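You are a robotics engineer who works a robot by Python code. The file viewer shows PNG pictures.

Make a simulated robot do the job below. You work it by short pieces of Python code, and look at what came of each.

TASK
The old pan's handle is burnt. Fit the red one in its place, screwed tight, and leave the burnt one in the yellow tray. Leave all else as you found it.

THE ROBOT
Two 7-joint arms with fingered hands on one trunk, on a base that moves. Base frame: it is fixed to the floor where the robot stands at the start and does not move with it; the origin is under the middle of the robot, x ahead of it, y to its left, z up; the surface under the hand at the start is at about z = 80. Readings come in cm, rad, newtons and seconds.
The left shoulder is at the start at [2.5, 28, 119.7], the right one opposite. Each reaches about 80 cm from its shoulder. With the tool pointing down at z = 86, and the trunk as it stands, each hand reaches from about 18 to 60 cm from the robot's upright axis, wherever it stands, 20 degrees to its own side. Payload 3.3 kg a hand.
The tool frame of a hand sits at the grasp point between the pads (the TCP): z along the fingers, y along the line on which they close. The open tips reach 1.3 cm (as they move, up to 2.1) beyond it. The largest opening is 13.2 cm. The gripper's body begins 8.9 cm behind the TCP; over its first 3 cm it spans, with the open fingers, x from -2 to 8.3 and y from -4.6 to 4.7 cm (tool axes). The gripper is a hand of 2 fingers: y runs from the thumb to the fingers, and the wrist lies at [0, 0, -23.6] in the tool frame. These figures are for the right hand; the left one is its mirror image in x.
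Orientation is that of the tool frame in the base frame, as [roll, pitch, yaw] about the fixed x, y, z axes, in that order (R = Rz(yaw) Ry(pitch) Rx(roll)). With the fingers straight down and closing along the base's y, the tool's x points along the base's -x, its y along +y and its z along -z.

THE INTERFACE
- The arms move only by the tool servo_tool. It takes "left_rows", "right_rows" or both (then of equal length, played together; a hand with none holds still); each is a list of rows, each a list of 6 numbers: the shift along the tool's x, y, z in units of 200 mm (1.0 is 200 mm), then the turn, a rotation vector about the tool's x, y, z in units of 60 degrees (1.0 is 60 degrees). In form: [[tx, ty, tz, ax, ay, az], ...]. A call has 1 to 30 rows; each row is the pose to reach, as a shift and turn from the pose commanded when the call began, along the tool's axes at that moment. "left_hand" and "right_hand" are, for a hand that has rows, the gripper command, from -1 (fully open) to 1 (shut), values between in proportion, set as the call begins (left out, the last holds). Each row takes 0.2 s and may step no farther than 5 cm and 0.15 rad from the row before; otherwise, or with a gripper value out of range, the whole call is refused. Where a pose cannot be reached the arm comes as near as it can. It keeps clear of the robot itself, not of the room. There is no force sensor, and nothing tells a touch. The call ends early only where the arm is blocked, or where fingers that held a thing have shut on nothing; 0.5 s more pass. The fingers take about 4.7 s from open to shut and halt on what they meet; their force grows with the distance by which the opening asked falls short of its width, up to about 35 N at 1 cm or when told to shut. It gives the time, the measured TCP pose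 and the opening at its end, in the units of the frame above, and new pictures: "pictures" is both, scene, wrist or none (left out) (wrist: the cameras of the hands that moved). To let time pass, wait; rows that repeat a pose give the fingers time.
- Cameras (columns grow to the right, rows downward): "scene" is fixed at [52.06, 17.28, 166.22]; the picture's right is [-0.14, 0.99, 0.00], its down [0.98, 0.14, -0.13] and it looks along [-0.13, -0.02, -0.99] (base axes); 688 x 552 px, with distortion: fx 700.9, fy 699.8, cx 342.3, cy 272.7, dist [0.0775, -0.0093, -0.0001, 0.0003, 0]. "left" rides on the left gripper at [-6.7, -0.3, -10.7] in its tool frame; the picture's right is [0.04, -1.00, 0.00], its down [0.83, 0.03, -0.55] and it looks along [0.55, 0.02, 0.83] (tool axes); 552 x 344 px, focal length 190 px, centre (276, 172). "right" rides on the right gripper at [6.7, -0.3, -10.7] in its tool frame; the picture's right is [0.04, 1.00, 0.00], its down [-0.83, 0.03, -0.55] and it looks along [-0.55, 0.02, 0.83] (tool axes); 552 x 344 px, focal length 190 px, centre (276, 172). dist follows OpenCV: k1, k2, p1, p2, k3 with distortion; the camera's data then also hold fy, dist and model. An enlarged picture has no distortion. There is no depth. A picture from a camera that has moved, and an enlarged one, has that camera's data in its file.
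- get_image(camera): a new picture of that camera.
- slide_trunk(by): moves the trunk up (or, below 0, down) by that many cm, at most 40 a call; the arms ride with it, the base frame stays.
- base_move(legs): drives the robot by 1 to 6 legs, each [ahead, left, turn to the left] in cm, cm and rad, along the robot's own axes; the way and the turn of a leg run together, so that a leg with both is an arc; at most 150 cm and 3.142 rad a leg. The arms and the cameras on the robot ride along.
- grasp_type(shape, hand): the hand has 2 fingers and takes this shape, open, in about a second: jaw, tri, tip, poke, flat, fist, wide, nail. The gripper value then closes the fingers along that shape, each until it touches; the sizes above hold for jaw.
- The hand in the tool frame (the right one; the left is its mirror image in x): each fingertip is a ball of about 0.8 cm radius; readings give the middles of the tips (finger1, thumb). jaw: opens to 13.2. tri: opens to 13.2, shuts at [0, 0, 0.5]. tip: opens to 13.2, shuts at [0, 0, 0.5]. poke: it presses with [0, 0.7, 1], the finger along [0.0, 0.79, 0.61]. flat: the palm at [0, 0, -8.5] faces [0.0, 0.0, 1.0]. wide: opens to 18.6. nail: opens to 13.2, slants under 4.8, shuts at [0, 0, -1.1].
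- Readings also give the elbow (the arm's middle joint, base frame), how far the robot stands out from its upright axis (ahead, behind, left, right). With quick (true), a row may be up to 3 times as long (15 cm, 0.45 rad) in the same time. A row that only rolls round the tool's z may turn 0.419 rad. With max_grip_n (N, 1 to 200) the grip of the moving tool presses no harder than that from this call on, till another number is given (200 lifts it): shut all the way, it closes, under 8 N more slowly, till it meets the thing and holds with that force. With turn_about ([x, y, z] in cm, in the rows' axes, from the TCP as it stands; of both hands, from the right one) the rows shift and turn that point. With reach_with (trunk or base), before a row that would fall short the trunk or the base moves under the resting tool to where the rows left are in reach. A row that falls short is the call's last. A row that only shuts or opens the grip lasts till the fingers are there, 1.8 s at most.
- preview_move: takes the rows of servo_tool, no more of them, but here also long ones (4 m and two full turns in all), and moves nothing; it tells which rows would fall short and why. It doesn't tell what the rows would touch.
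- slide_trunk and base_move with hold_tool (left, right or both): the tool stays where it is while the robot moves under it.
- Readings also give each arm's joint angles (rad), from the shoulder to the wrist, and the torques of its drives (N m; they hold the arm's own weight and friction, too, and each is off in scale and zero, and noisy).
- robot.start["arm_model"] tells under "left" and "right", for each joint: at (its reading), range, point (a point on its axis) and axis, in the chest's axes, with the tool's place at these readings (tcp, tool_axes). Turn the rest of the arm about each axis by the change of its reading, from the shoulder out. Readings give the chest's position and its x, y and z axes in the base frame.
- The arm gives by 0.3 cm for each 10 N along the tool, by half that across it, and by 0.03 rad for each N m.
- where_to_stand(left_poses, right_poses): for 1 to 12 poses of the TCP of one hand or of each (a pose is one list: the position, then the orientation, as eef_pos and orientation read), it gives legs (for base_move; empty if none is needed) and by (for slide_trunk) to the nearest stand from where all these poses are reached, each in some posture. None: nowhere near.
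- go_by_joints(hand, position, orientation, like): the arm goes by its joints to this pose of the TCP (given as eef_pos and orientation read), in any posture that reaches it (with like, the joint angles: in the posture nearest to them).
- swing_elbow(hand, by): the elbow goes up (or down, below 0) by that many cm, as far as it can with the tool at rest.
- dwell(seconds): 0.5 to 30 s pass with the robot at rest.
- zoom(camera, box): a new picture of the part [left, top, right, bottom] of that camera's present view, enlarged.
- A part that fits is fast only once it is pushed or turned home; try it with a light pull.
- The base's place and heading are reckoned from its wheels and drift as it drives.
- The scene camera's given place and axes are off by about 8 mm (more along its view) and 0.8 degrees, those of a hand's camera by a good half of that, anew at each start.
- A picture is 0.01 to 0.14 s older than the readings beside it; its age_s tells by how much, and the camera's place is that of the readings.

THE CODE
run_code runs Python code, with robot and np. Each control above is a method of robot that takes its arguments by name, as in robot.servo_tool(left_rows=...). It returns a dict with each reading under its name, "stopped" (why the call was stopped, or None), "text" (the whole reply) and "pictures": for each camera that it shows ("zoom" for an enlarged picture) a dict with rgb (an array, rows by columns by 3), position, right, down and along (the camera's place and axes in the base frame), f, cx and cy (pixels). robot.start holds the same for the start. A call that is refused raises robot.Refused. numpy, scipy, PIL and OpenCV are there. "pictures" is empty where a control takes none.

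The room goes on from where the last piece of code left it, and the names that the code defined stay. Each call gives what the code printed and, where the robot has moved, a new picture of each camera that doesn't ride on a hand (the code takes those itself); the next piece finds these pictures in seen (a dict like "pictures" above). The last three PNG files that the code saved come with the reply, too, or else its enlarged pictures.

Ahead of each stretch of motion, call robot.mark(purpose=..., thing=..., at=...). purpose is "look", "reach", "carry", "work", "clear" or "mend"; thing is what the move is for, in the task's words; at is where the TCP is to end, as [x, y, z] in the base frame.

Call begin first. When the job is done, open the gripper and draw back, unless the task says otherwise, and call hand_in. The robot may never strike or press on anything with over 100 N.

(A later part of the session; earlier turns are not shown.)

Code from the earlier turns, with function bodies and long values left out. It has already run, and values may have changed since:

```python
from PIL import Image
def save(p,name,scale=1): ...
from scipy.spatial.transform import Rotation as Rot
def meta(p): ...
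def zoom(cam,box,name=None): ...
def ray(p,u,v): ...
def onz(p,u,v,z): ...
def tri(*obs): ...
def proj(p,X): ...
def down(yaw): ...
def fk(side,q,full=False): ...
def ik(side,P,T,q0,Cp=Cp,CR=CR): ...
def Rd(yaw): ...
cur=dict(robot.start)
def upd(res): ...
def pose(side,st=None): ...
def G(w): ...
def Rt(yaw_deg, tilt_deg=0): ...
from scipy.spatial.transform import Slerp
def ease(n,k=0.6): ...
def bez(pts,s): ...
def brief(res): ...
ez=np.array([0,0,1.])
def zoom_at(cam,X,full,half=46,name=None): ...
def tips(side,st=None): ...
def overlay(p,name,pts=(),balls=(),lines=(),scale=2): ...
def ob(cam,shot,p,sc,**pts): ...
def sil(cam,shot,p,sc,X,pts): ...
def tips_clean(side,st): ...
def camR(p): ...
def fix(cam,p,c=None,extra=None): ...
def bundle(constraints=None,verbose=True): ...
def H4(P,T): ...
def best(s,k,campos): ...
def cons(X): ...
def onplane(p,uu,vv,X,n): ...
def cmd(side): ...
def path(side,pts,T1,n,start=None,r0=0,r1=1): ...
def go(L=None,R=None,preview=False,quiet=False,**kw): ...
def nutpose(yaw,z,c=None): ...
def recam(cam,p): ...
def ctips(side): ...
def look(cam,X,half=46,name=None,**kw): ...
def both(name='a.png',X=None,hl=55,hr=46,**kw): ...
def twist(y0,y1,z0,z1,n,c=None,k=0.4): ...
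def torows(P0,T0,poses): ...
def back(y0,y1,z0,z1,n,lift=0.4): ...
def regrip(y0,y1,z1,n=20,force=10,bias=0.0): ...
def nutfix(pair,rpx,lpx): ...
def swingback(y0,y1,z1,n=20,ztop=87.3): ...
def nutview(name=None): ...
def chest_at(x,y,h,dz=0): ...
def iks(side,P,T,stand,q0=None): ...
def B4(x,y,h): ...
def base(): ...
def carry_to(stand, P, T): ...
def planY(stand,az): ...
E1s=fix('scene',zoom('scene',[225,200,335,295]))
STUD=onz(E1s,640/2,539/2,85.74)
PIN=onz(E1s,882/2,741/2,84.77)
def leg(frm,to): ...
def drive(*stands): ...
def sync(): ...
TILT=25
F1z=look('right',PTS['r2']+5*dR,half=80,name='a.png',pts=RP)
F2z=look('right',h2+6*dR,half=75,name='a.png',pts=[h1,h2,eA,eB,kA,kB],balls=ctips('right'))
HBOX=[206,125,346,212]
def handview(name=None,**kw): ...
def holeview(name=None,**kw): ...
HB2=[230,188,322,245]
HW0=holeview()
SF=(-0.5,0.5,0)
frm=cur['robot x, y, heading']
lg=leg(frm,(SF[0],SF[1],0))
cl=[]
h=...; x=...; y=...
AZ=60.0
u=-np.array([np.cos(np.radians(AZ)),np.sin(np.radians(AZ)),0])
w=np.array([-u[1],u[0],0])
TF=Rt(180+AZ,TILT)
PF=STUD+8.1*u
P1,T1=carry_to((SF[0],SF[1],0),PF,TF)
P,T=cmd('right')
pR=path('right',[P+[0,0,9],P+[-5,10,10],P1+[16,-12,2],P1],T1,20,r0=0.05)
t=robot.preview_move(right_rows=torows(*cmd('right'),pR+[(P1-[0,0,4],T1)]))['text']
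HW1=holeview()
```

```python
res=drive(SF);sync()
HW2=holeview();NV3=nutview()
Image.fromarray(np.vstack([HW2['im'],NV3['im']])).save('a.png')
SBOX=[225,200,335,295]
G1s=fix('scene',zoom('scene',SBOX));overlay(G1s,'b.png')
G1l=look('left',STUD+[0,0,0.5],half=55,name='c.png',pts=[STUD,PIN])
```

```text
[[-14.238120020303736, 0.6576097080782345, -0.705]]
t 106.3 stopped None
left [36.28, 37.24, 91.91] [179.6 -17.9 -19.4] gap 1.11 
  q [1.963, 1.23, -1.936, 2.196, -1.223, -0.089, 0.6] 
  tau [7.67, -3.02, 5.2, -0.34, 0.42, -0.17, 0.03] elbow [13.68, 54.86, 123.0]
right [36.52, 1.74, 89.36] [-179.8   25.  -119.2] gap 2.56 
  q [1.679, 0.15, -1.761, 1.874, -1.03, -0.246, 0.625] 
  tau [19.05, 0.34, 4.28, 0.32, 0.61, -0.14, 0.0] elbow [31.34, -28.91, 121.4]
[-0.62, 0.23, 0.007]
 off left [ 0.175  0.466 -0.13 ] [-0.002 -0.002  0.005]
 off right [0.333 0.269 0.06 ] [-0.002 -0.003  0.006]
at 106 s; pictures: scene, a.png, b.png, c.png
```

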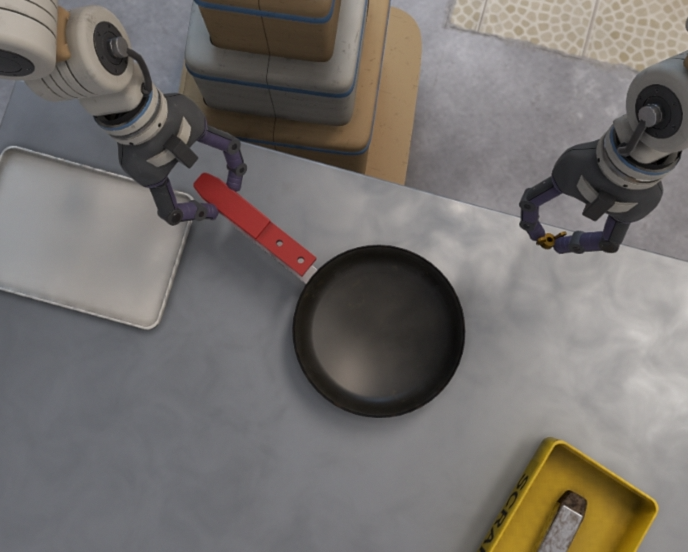

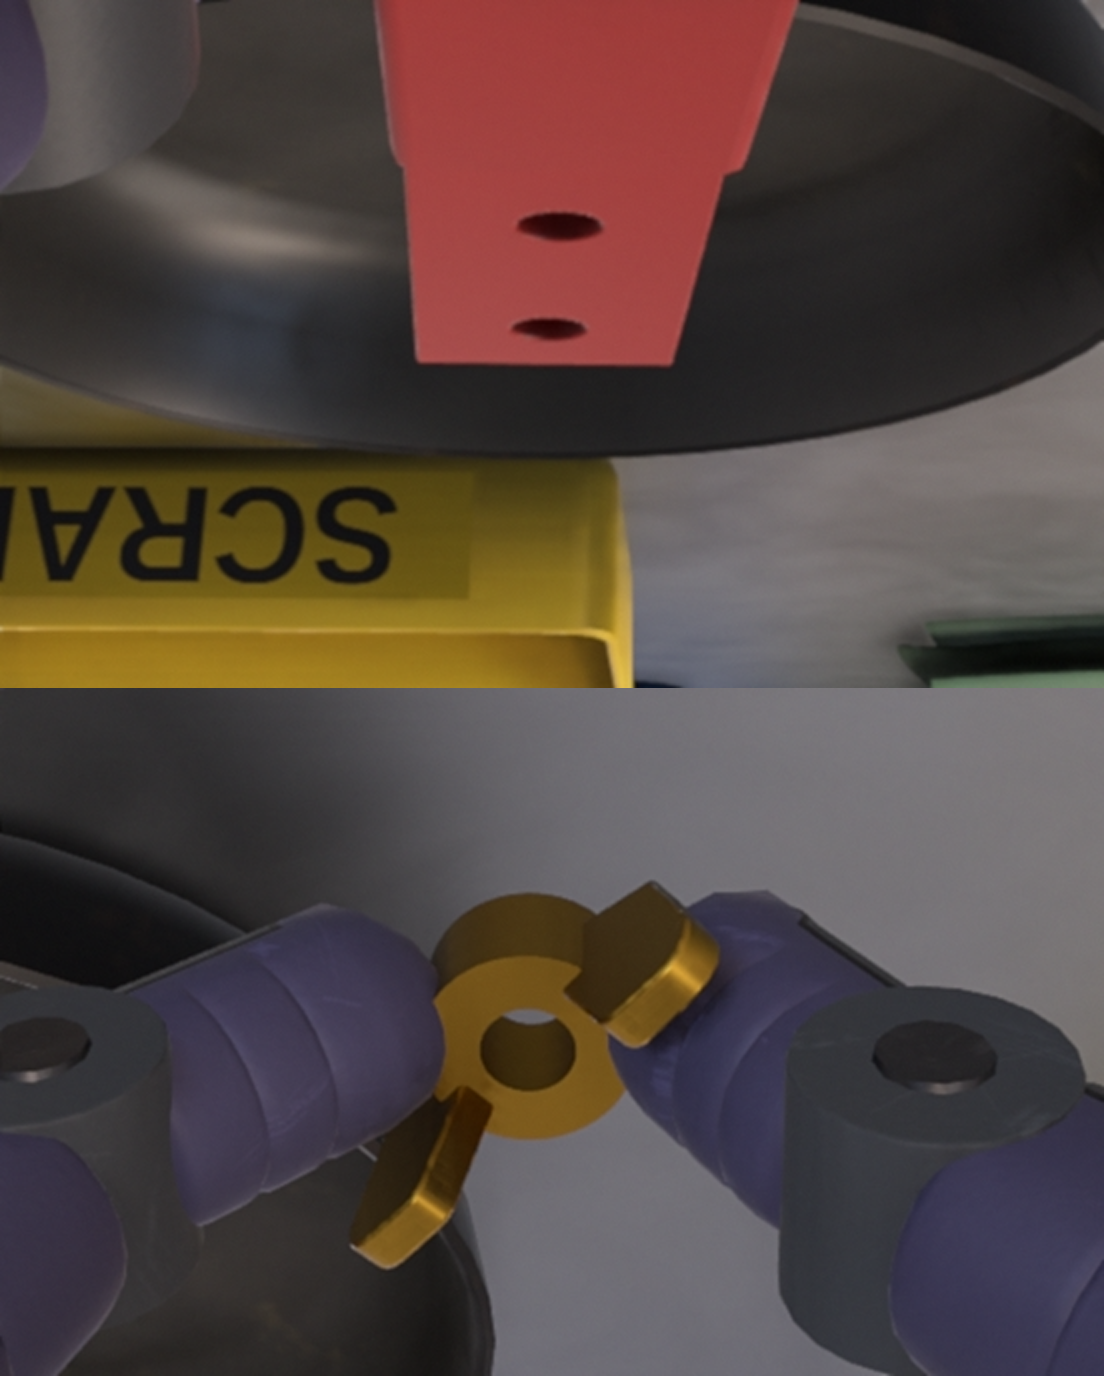

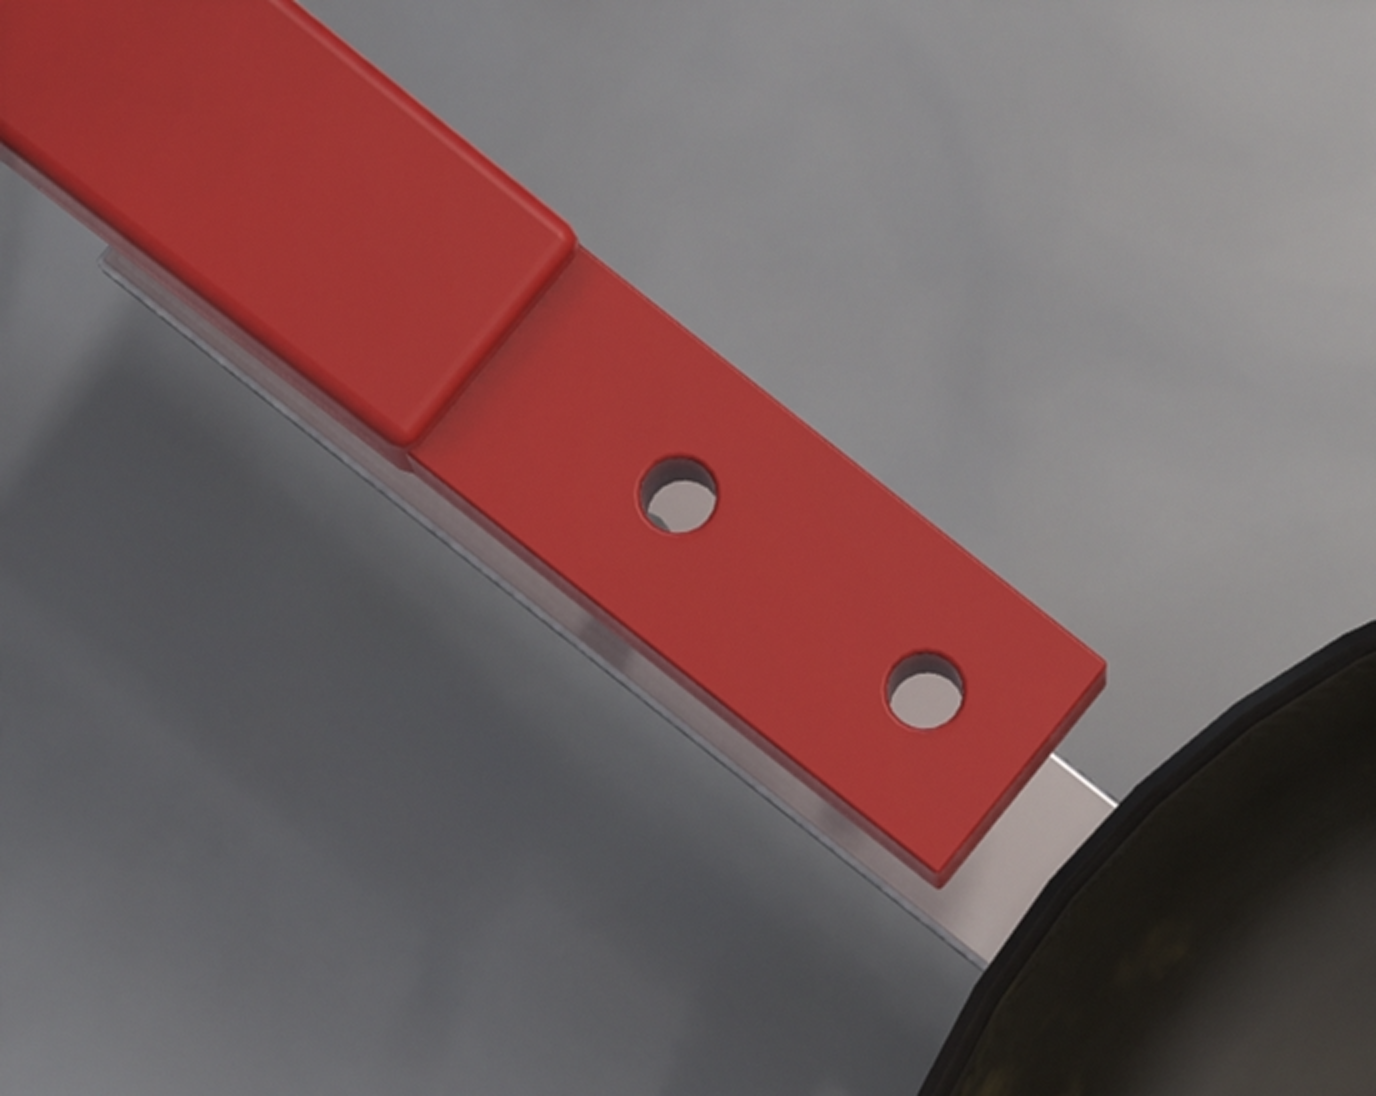

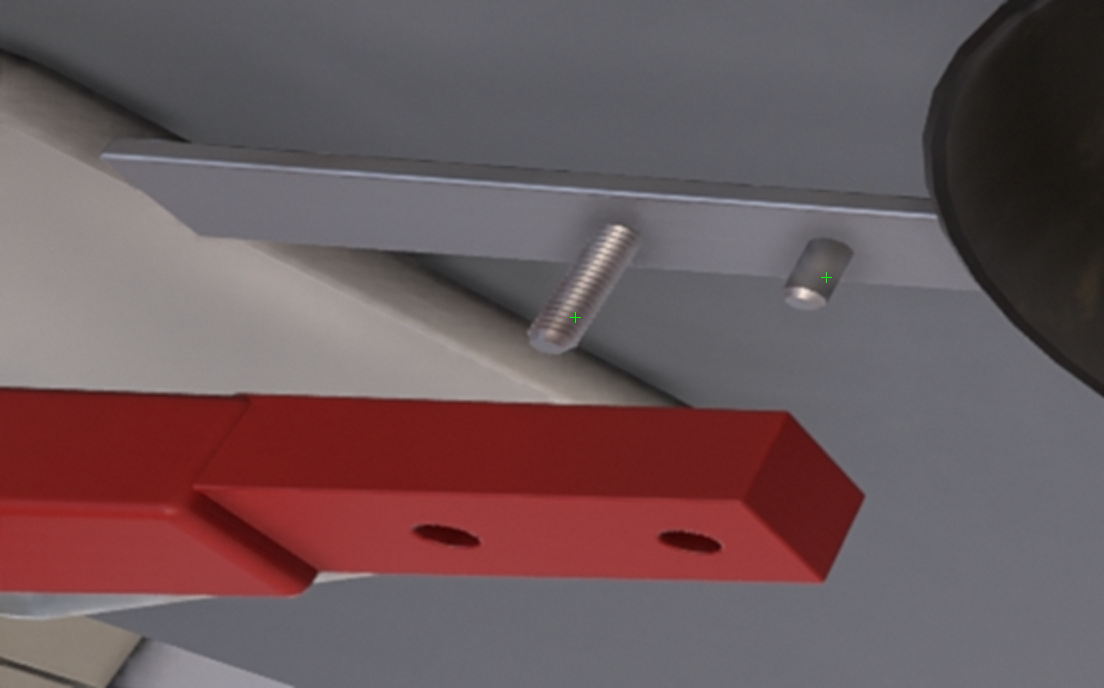

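```python
def shifted(p,X,px):
    o,d=ray(p,px[0]/2,px[1]/2);v=X-o;e=v-d*(v@d);q=dict(p);q['position']=o+e;return q,e
Lq,e=shifted(G1l,STUD,(549,342));print('shift',e,'pin check',proj(Lq,PIN)*2)
Hs,e1=tri((G1s,678/2,494/2),(Lq,447/2,536/2));Hp,e2=tri((G1s,925/2,690/2),(Lq,690/2,542/2))
print(Hs,e1,Hp,e2,np.linalg.norm(Hs-Hp));print('offsets',Hs-STUD,Hp-PIN,'az',np.degrees(np.arctan2(*(Hp-Hs)[1::-1])))
a_,b_=onz(G1s,582/2,247/2,Hs[2]+0.06),onz(G1s,1106/2,663/2,Hs[2]-0.12);print('edge az',np.degrees(np.arctan2(*(b_-a_)[1::-1])))
print('corners',tri((G1s,1106/2,664/2),(Lq,742/2,500/2)),tri((G1s,937/2,872/2),(Lq,823/2,582/2)),tri((G1s,582/2,247/2),(Lq,196/2,488/2)))
# stud foot, to check that the stud is upright in this frame
print('stud foot',tri((E1s,656/2,574/2),(Lq,622/2,232/2)))
# holes in the tool frame, from the pick-up picture, turned by the droop
P0,T0=HW0['cmd'];hs=T0.T@(onz(HW0,561/2,250/2,81.53)-P0);hp=T0.T@(onz(HW0,551/2,358/2,81.53)-P0);print(hs,hp,np.linalg.norm(hs-hp))
P,T=cmd('right')
for dr in (1.5,1.6,1.7):
    Rr=Rot.from_euler('y',np.radians(dr)).as_matrix();f=lambda v:P+T@(Rr@(v-[0,0,.5])+[0,0,.5])
    print(dr,proj(HW2,f(hs))*2,proj(HW2,f(hp))*2,f(hs),f(hp))
```

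```text
shift [ 0.03   0.184 -0.408] pin check [802.659 301.152]
[40.36   9.136 88.868] [0.0, 0.0] [41.857 11.743 88.755] [0.01, 0.01] 3.0081224460638336
offsets [-0.004  0.638  3.128] [-0.024  0.631  3.985] az 60.14303793623778
edge az 59.95464577913715
corners (array([41.34 , 13.404, 88.639]), [0.01, 0.01]) (array([43.552, 12.115, 88.727]), [0.03, 0.03]) (array([38.141,  7.858, 88.926]), [0.0, 0.0])
stud foot (array([40.397,  8.493, 83.806]), [0.02, 0.02])
[-7.16  -0.017  3.574] [-9.823 -0.035  4.816] 2.9380097148516353
1.5 [561.228 227.292] [551.348 329.547] [40.448  8.713 88.94 ] [41.899 11.266 88.862]
1.6 [561.242 225.778] [551.37  327.654] [40.448  8.713 88.927] [41.899 11.266 88.844]
1.7 [561.256 224.264] [551.392 325.76 ] [40.448  8.713 88.913] [41.899 11.266 88.825]
at 106 s; pictures: none, as the robot has not moved
```

```python
A,B=onplane(Lq,104/2,156/2,STUD-1.03*w,w),onplane(Lq,935/2,216/2,STUD-1.03*w,w);print('bracket',A,B,np.degrees((B-A)[2]/np.linalg.norm(B-A)))
A,B=onplane(Lq,0/2,388/2,Hs-1.38*w,w),onplane(Lq,788/2,412/2,Hs-1.29*w,w);print('handle bottom',A,B,np.degrees((B-A)[2]/np.linalg.norm(B-A)))
A=onplane(Lq,250/2,396/2,Hs-1.29*w,w);print('handle bottom2',A,B,np.degrees((B-A)[2]/np.linalg.norm(B-A)))
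A,B=onplane(Lq,196/2,488/2,Hs-1.29*w,w),onplane(Lq,742/2,500/2,Hs-1.29*w,w);print('handle top',A,B,np.degrees((B-A)[2]/np.linalg.norm(B-A)))
A,B=onplane(Lq,320/2,572/2,Hs+1.29*w,w),onplane(Lq,823/2,582/2,Hs+1.29*w,w);print('handle top A',A,B,np.degrees((B-A)[2]/np.linalg.norm(B-A)))
```

```text
bracket [36.26   3.449 83.796] [41.9   13.218 83.719] -0.3927693329667033
handle bottom [36.578  5.344 87.776] [41.315 13.37  87.339] -2.684915598302057
handle bottom2 [38.053  7.72  87.62 ] [41.315 13.37  87.339] -2.4629233223253633
handle top [38.136  7.864 88.929] [41.329 13.395 88.64 ] -2.584077390746317
handle top A [40.346  6.532 88.985] [43.545 12.073 88.72 ] -2.3695191923684282
at 106 s; pictures: none, as the robot has not moved
```

```python
P,T=cmd('right')
hb_w=np.array([40.46,8.74,88.9])-1.38*ez+0.05*u;hb=T.T@(hb_w-P)
T2=T@Rot.from_euler('y',-np.radians(2.0)).as_matrix()
print(Rot.from_matrix(T2).as_euler('xyz',degrees=True))
delta=STUD+[0,0,0.4]-(Hs-1.38*ez+0.05*u);print(delta)
P2=hb_w+delta-T2@hb
res=go(None,path('right',[P2],T2,4))
def fitviews():
    s=fix('scene',zoom('scene',SBOX));a=overlay(s,None,pts=[STUD,PIN])
    l=look('left',STUD+[0,0,0.5],half=55)
    Image.fromarray(np.vstack([a[300:988,100:1204],l['im']])).save('a.png');return s,l
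G2s,G2l=fitviews()
```

```text
[-179.791   26.981 -119.167]
[ 0.029 -0.595 -1.348]
t 107.4 stopped None
left [36.3, 37.25, 91.91] [179.6 -17.9 -19.4] gap 1.11 
  q [1.963, 1.23, -1.936, 2.194, -1.223, -0.089, 0.599] 
  tau [7.43, -2.64, 5.1, -0.38, 0.44, -0.15, 0.0] elbow [13.68, 54.86, 123.0]
right [36.5, 1.14, 87.69] [-179.7   26.9 -119.2] gap 2.56 
  q [1.628, 0.197, -1.787, 1.908, -0.974, -0.323, 0.578] 
  tau [18.23, -0.02, 4.1, 0.56, 0.77, -0.17, 0.0] elbow [31.35, -30.47, 119.93]
 off left [0.02 0.01 0.  ] [0. 0. 0.]
 off right [-0.021  0.047 -0.043] [-0.001 -0.    -0.001]
at 107 s; pictures: scene, a.png
```

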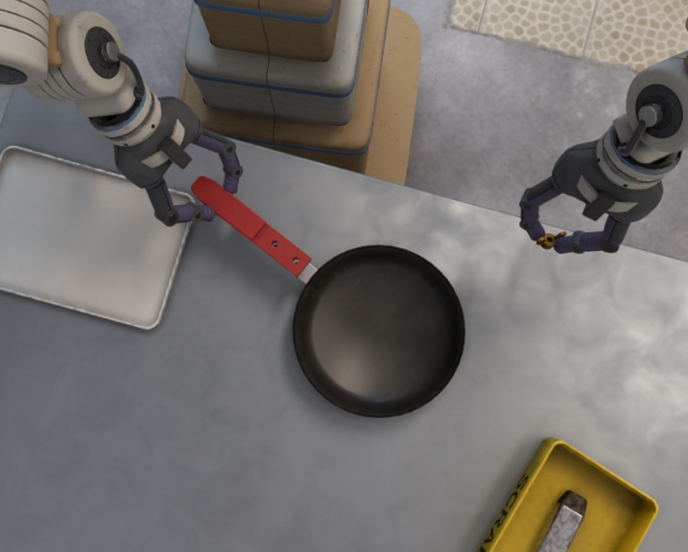

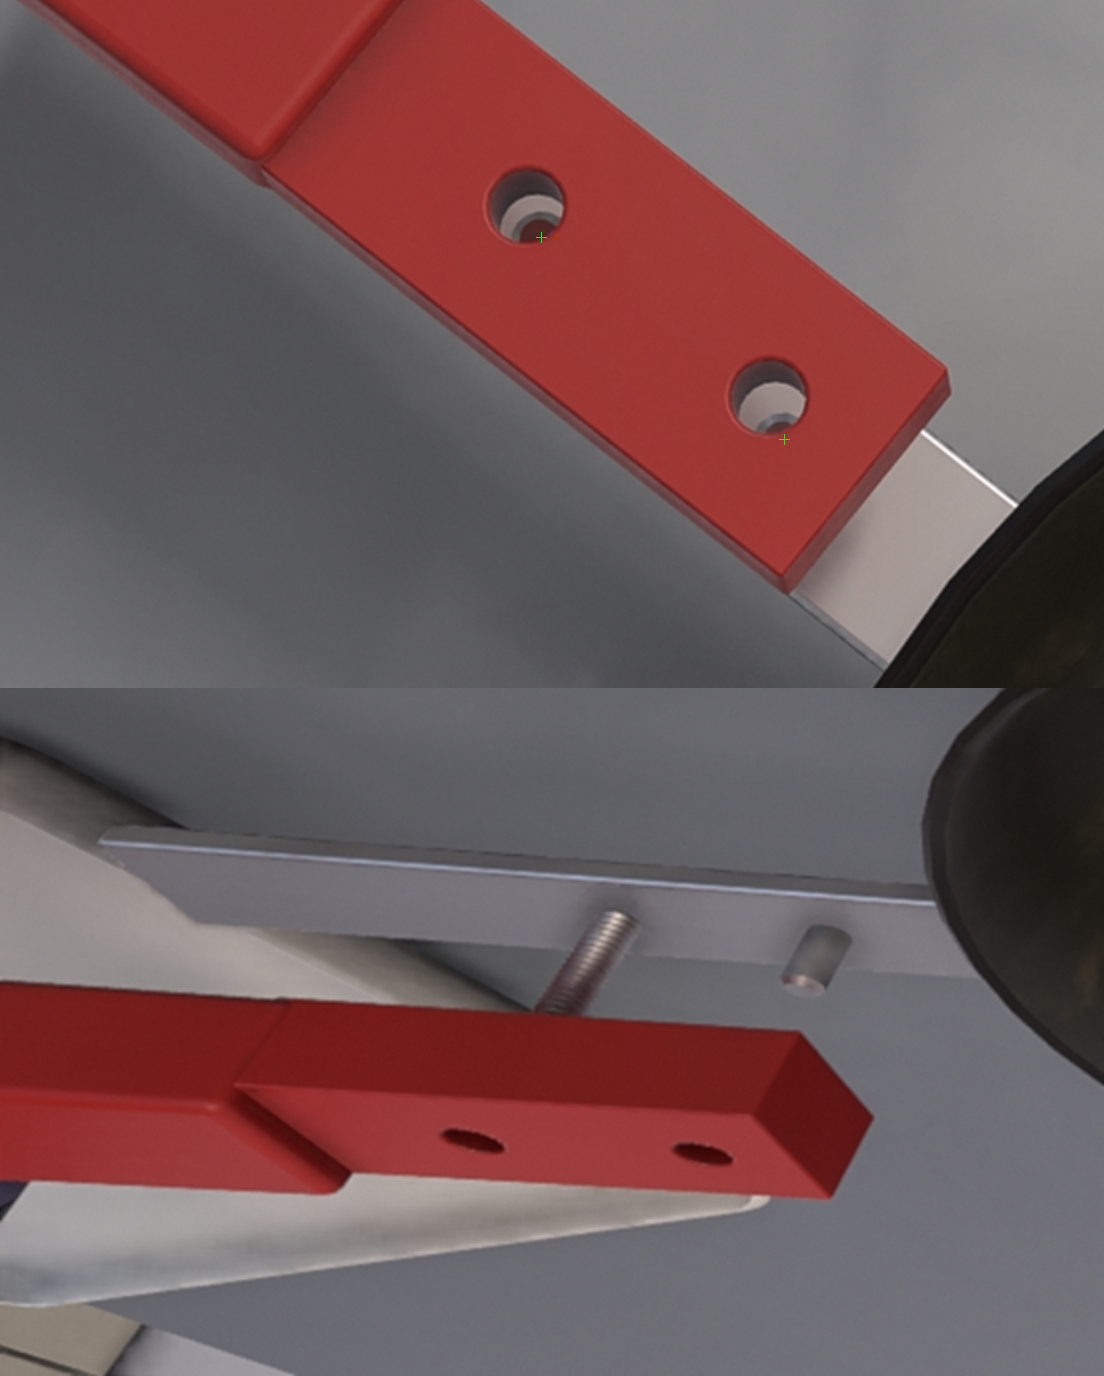

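```python
Lq,e=shifted(G2l,PIN,(803,989-688))
Hs,e1=tri((G2s,(525+100)/2,(205+300)/2),(Lq,473/2,(1141-688)/2));Hp,e2=tri((G2s,(767+100)/2,(396+300)/2),(Lq,703/2,(1154-688)/2))
S_,P_=onz(G2s,640/2,539/2,85.74),onz(G2s,882/2,741/2,84.77)
print(Hs-S_,Hp-P_,e1,e2,S_-STUD)
d=-((Hs-S_)+(Hp-P_))/2;d[2]=0
assert np.linalg.norm(d)<0.2
STUD,PIN=S_,P_
P,T=cmd('right')
res=go(None,[(P+d*s-[0,0,z],T) for s,z in [(1,0.15),(1,0.45),(1,0.8),(1,1.1)]])
G3s,G3l=fitviews()
HW3=holeview('b.png')
```

```text
[-0.049  0.007  1.799] [-0.076  0.004  2.751] [0.01, 0.01] [0.02, 0.02] [ 0.018 -0.01   0.   ]
t 108.5 stopped None
left [36.3, 37.25, 91.9] [179.6 -17.9 -19.4] gap 1.11 
  q [1.963, 1.23, -1.936, 2.194, -1.223, -0.089, 0.599] 
  tau [7.36, -3.05, 5.15, -0.27, 0.42, -0.17, 0.02] elbow [13.68, 54.86, 123.0]
right [36.53, 1.15, 86.48] [-179.7   26.9 -119.2] gap 2.56 
  q [1.599, 0.197, -1.803, 1.888, -0.951, -0.342, 0.546] 
  tau [18.18, -0.84, 4.09, 0.58, 0.76, -0.24, -0.05] elbow [31.37, -30.61, 118.95]
 off left [ 0.02  0.01 -0.01] [0. 0. 0.]
 off right [-0.053  0.062 -0.153] [-0.001 -0.    -0.001]
at 109 s; pictures: scene, a.png, b.png
```

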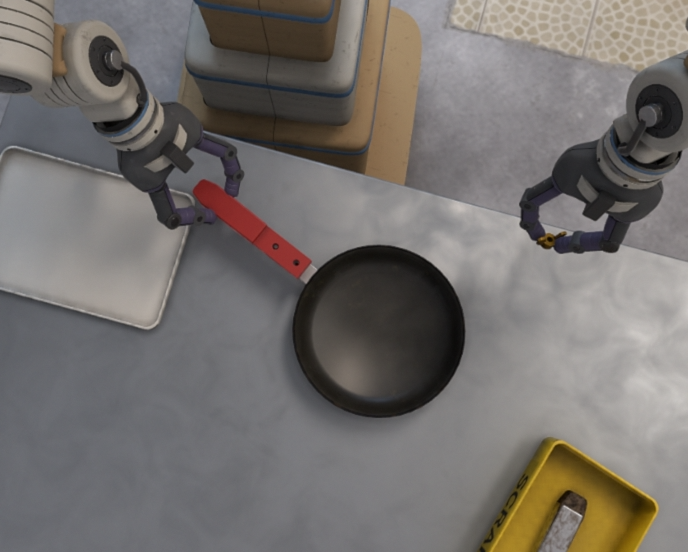

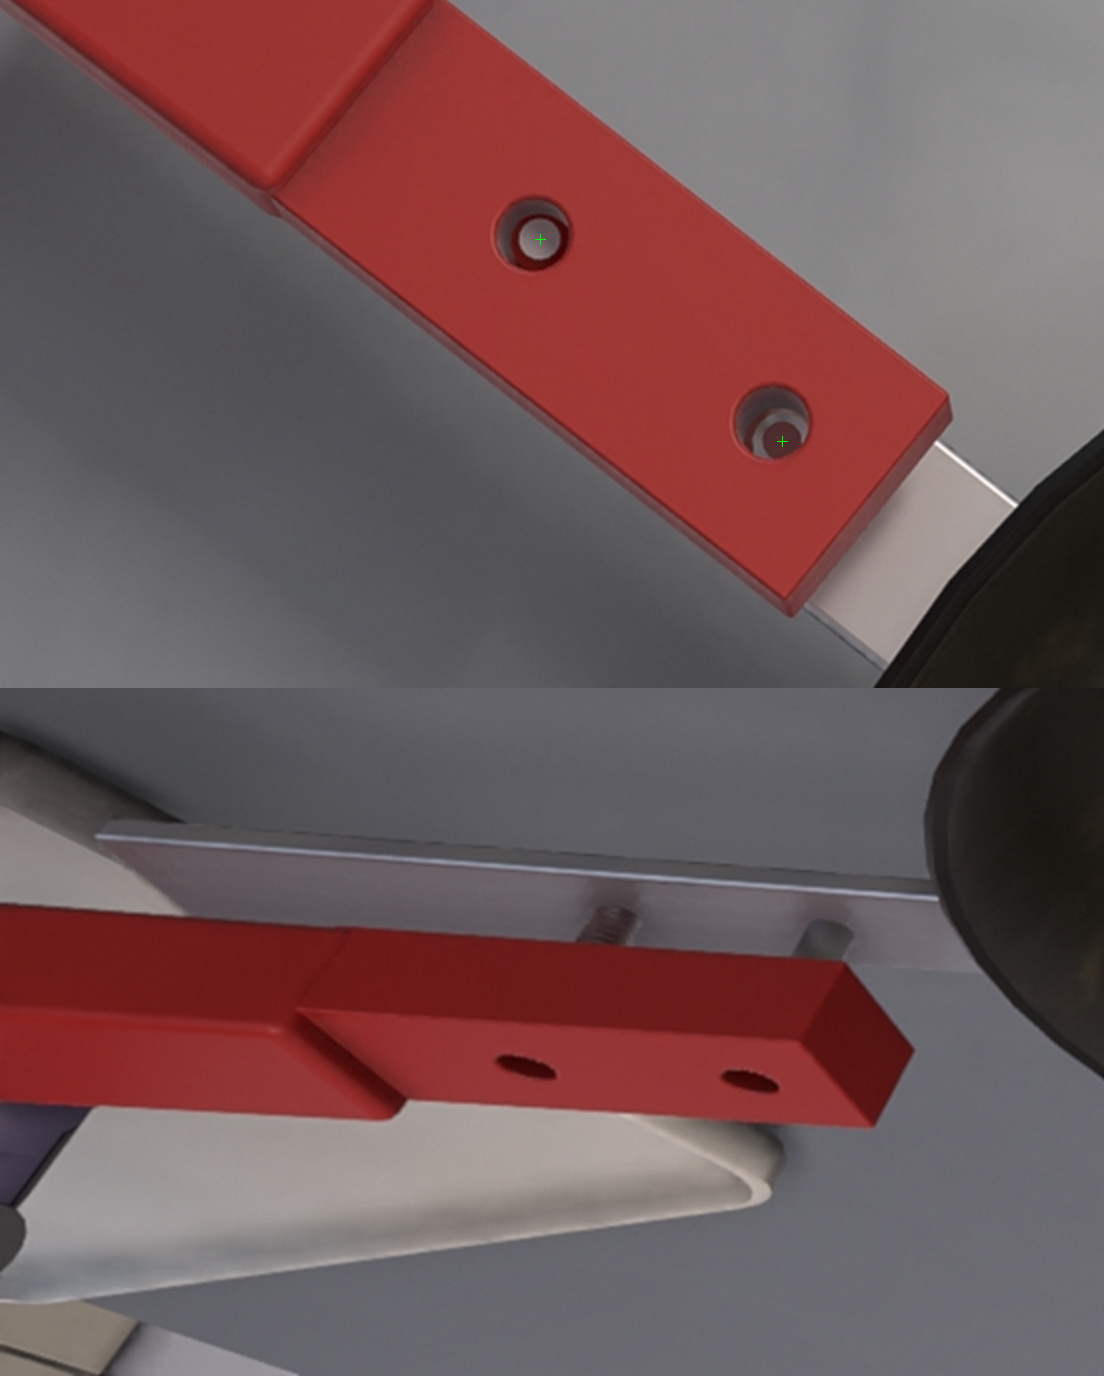

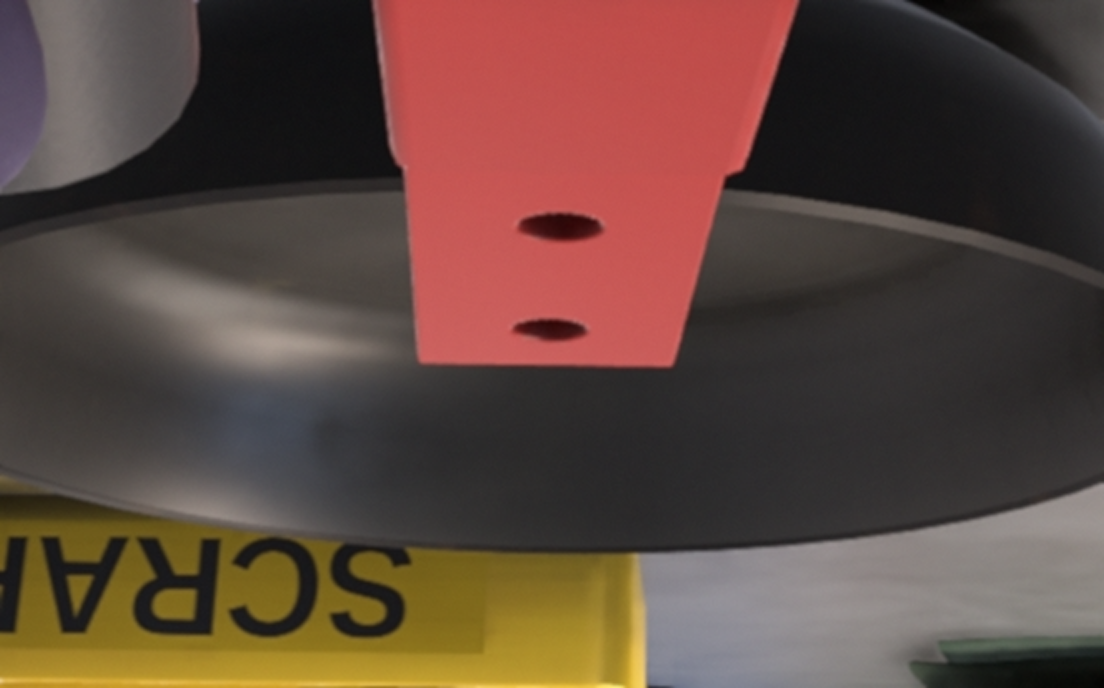

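```python
P,T=cmd('right')
res=go(None,[(P+[-0.03,0,-z],T) for z in (0.25,0.6,0.95,1.2,1.31)])
G4s,G4l=fitviews()
HW4=holeview('b.png')
```

```text
t 109.8 stopped None
left [36.3, 37.26, 91.91] [179.6 -17.9 -19.4] gap 1.11 
  q [1.963, 1.23, -1.936, 2.194, -1.223, -0.089, 0.599] 
  tau [7.52, -3.25, 5.1, -0.43, 0.45, -0.19, 0.03] elbow [13.68, 54.86, 123.0]
right [36.59, 1.13, 85.3] [-179.7   26.9 -119.2] gap 2.56 
  q [1.569, 0.197, -1.819, 1.869, -0.927, -0.363, 0.513] 
  tau [17.58, -0.36, 3.85, 0.46, 0.72, -0.19, -0.05] elbow [31.4, -30.5, 117.99]
 off left [0.02 0.02 0.  ] [0. 0. 0.]
 off right [ 0.037  0.042 -0.023] [-0.001 -0.    -0.001]
at 110 s; pictures: scene, a.png, b.png
```

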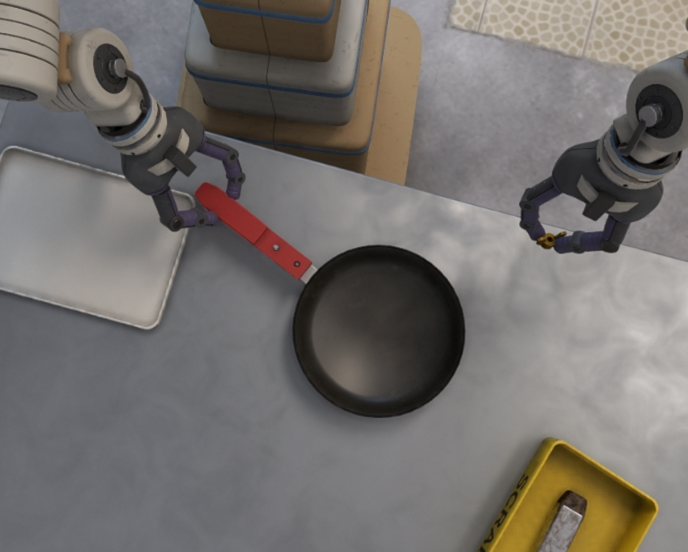

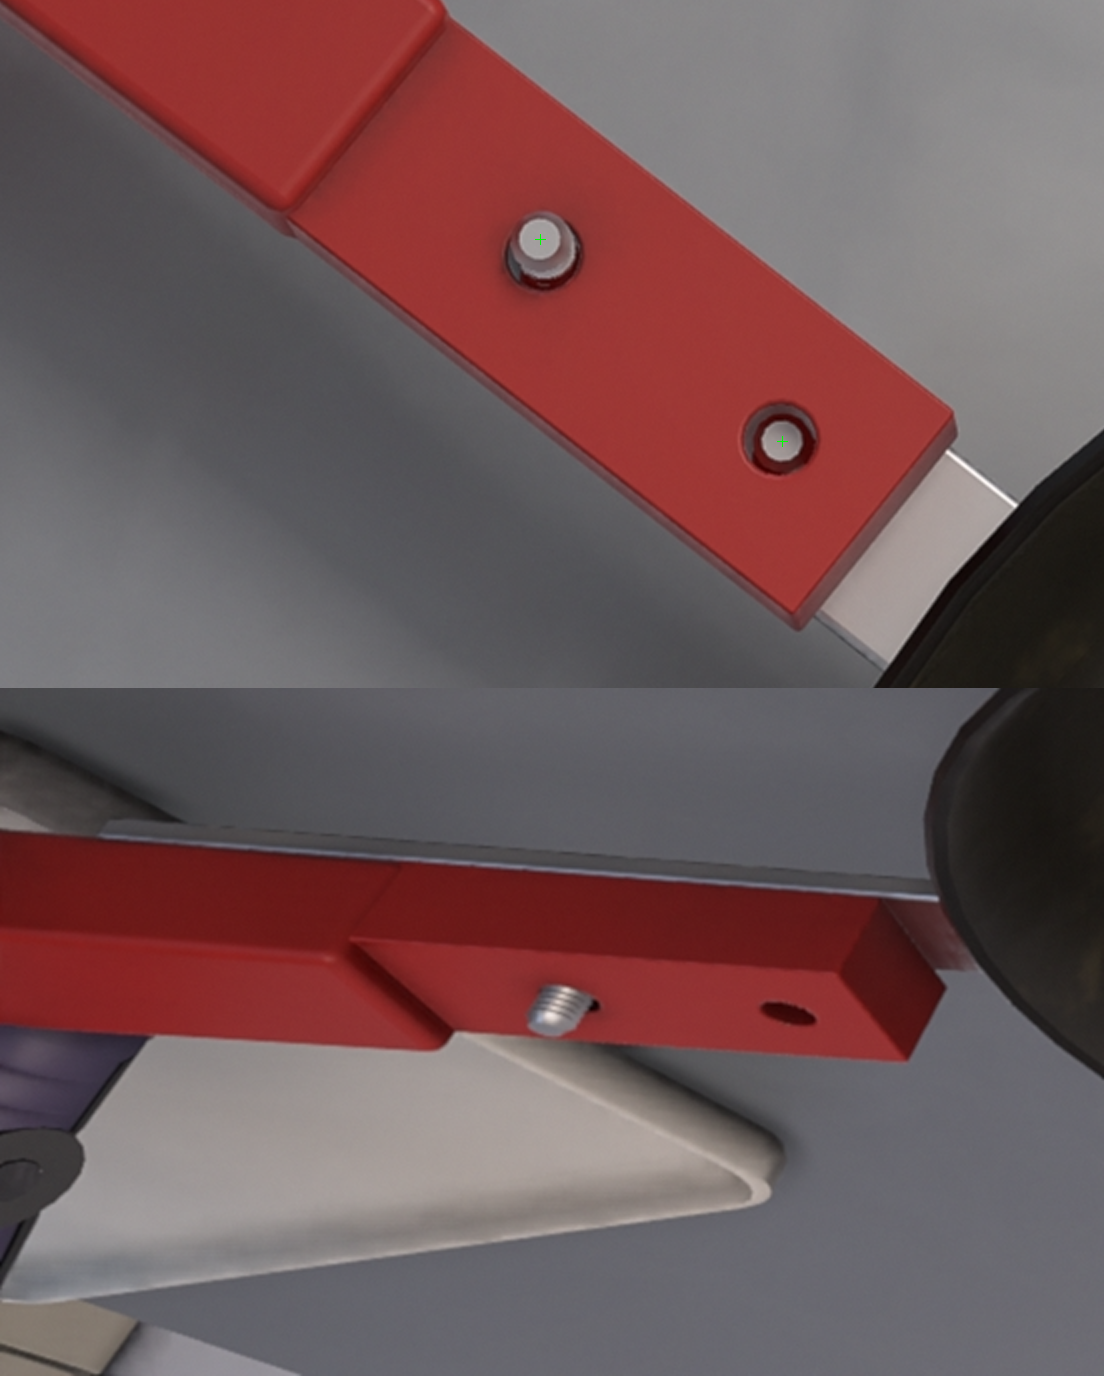

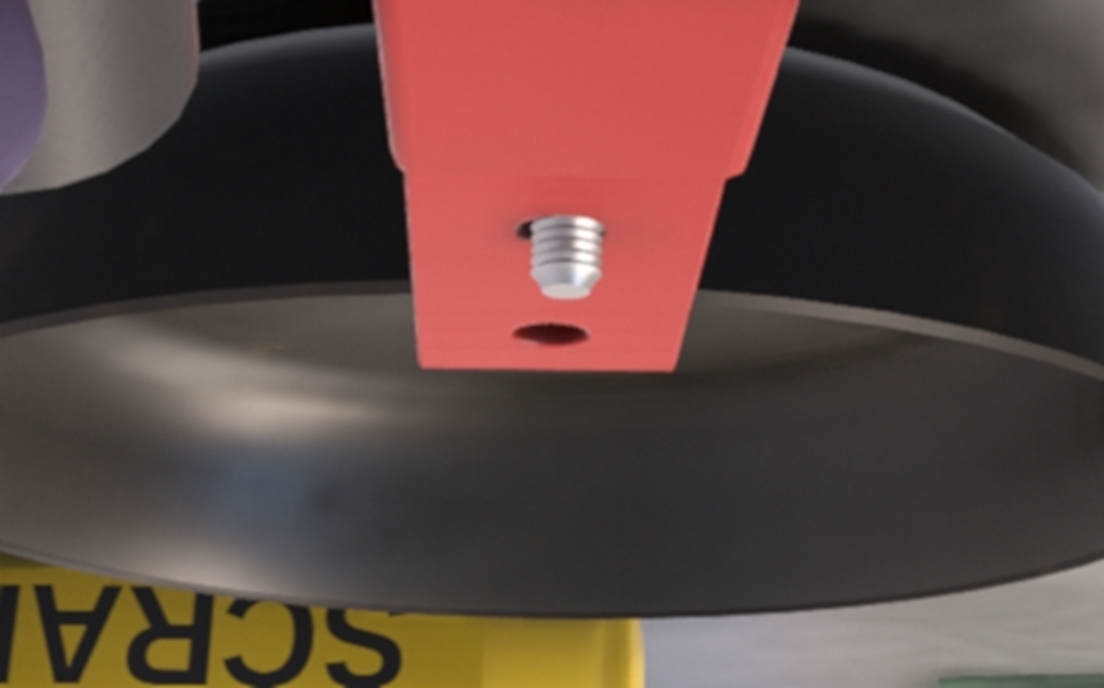

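```python
Z=fix('left',recam('left',zoom('left',[0,170,200,344])));Zq=dict(Z);Zq['position']=Z['position']+e
ring=lambda r,z:[np.array([STUD[0]+r*np.cos(t),STUD[1]+r*np.sin(t),z]) for t in np.linspace(0,2*np.pi,50)]
overlay(Zq,'a.png',lines=[ring(8.5,95.3),ring(8.5,99.5)])
Zs=fix('scene',zoom('scene',[90,60,330,260]));P,T=cmd('right')
off=Hs*0;off[:2]=(STUD-(P+T@hb))[:2];print(off)
overlay(Zs,'b.png',lines=[ring(8.5,97),ring(8.5,100)],pts=[P+off+T@[-a,0,-z] for a in (2,4,6) for z in (11,14)])
Zl=fix('scene',zoom('scene',[500,110,688,260]));P,T=cmd('left')
overlay(Zl,'c.png',pts=[P+off+T@[a,0,-z] for a in (0,2,4,6) for z in (0,11,14)],scale=1);
```

```text
[-0.114  0.392  0.   ]
at 110 s; pictures: a.png, b.png, c.png
```

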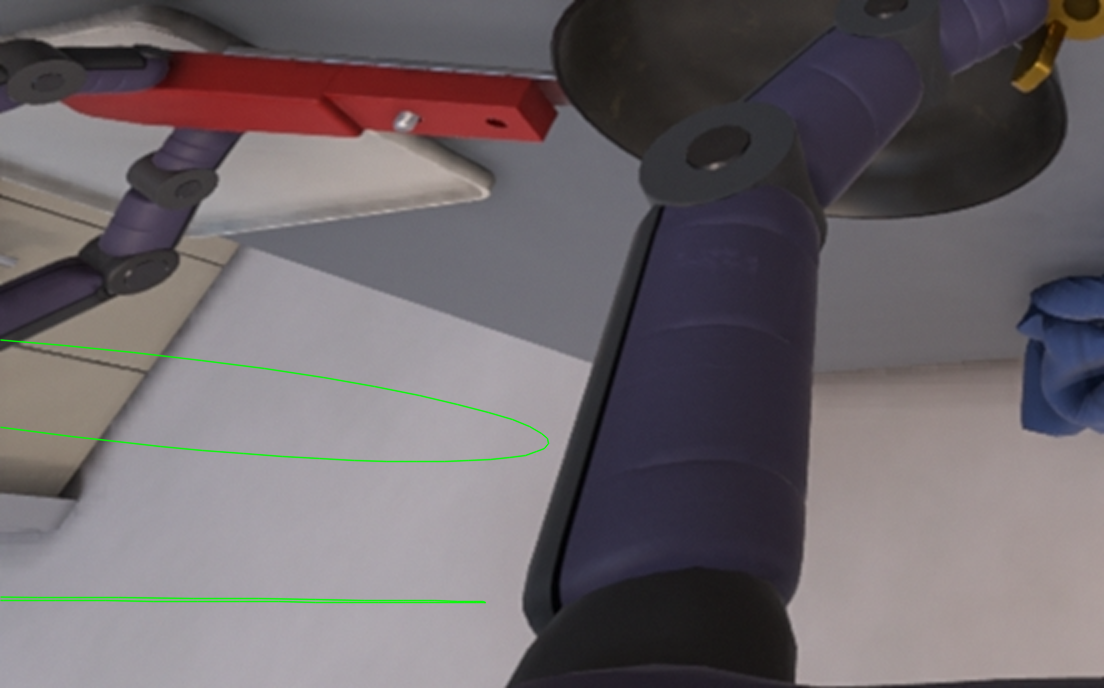

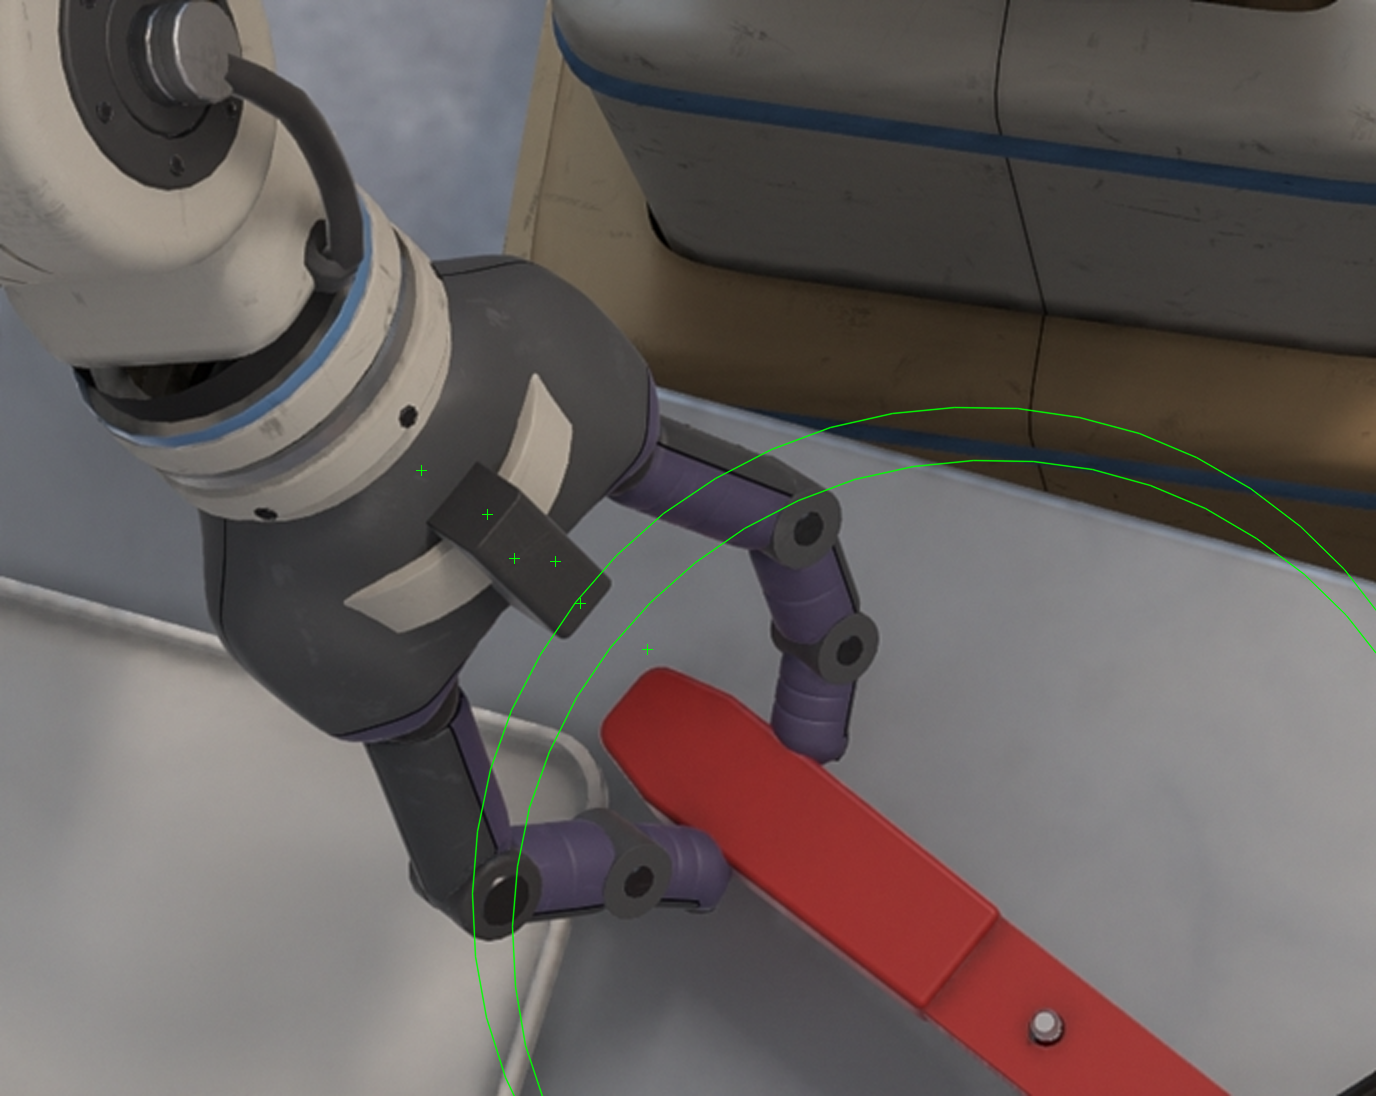

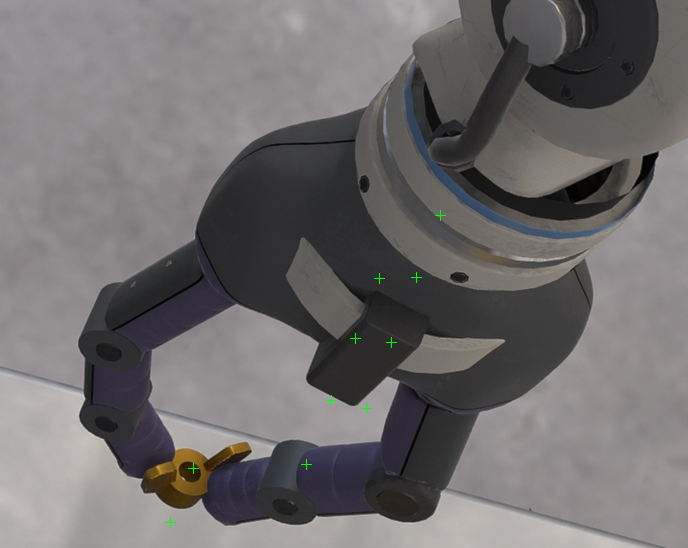

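```python
NUT=np.array([40.5,8.1,85.98])
P,T=cmd('left')
n=15;Pn=nutpose(445,88.3)[0]
pL=[]
sl=Slerp([0,1],Rot.from_matrix([T,Rt(445)]))
for s,s2 in zip(ease(n,0.7),ease(n,0.4)): pL.append((bez([P,[39,22,94],Pn+[0,1,4],Pn],s),sl(s2).as_matrix()))
go(pL,preview=True)
go(pL[2::3]+twist(445,470,86.7,86.7,5,k=0),preview=True)
go(pL[2::3]+twist(445,105,86.7,86.7,12,k=0)+twist(105,70,86.7,86.7,7,k=0),preview=True)
```

```text
every row is in reach
left fingertips at the last pose, as now bent (base frame): [[42.0, 8.0, 87.8], [39.3, 8.3, 87.9]]
left hand would fall short: row 10 (row 10: joint 5, 7 at its end (1 is at the shoulder); short by 0.3 cm and 0.122 rad; another posture of the arm reaches the last pose; with reach_with the robot looks for a place from which the rows are in reach)
left fingertips at the last pose, as now bent (base frame): [[41.9, 8.6, 86.2], [39.3, 7.7, 86.3]]
left hand would fall short: row 22, 23, 24 (row 22: joint 3, 7 at its end (1 is at the shoulder); short by 0.1 cm and 0.087 rad; another posture of the arm reaches the last pose; with reach_with the robot looks for a place from which the rows are in reach)
left fingertips at the last pose, as now bent (base frame): [[41.9, 7.7, 86.2], [39.3, 8.6, 86.3]]
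at 110 s; pictures: scene
```

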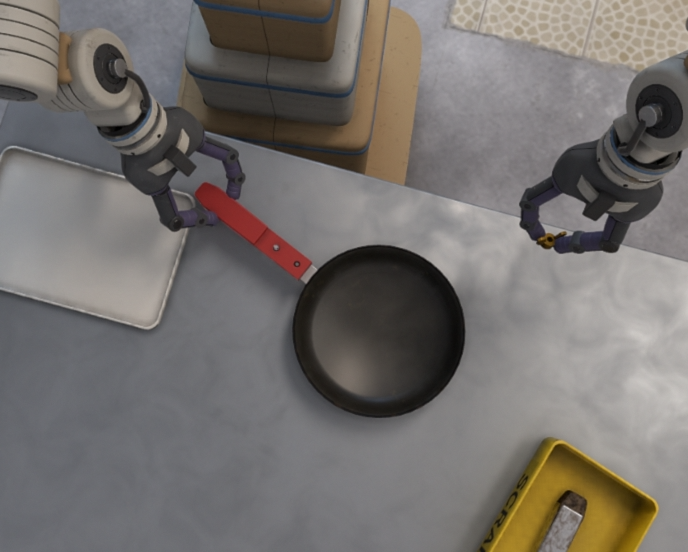

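```python
robot.mark(purpose='carry',thing='wing nut',at=[float(NUT[0]),float(NUT[1]),86.7])
res=go(pL)
HB3=[230,198,322,255]
def pair(name='a.png',**kw):
    p=fix('right',recam('right',zoom('right',HB3)));p['im']=overlay(p,None,**kw)
    q=fix('left',recam('left',zoom('left',[221,128,331,197])));q['im']=overlay(q,None,**kw);q['cmd']=cmd('left')
    Image.fromarray(np.vstack([p['im'],q['im']])).save(name);return p,q
K1=pair()
```

```text
t 113.3 stopped None
left [40.7, 7.97, 88.31] [180.    0.1  85.2] gap 1.17 
  q [1.766, -0.009, -1.878, 1.354, -1.304, 0.229, 2.848] 
  tau [12.69, 0.97, 4.92, -0.93, 0.1, -0.06, 0.09] elbow [30.85, 25.5, 123.32]
right [36.59, 0.99, 85.39] [-179.8   27.  -119.2] gap 2.56 
  q [1.571, 0.195, -1.819, 1.871, -0.93, -0.363, 0.517] 
  tau [17.98, -0.3, 4.14, 0.64, 0.62, -0.09, 0.0] elbow [31.4, -30.5, 117.99]
 off left [ 0.16  -0.127  0.01 ] [-0.002 -0.     0.003]
 off right [ 0.037 -0.098  0.067] [ 0.001 -0.    -0.   ]
at 113 s; pictures: scene, a.png
```

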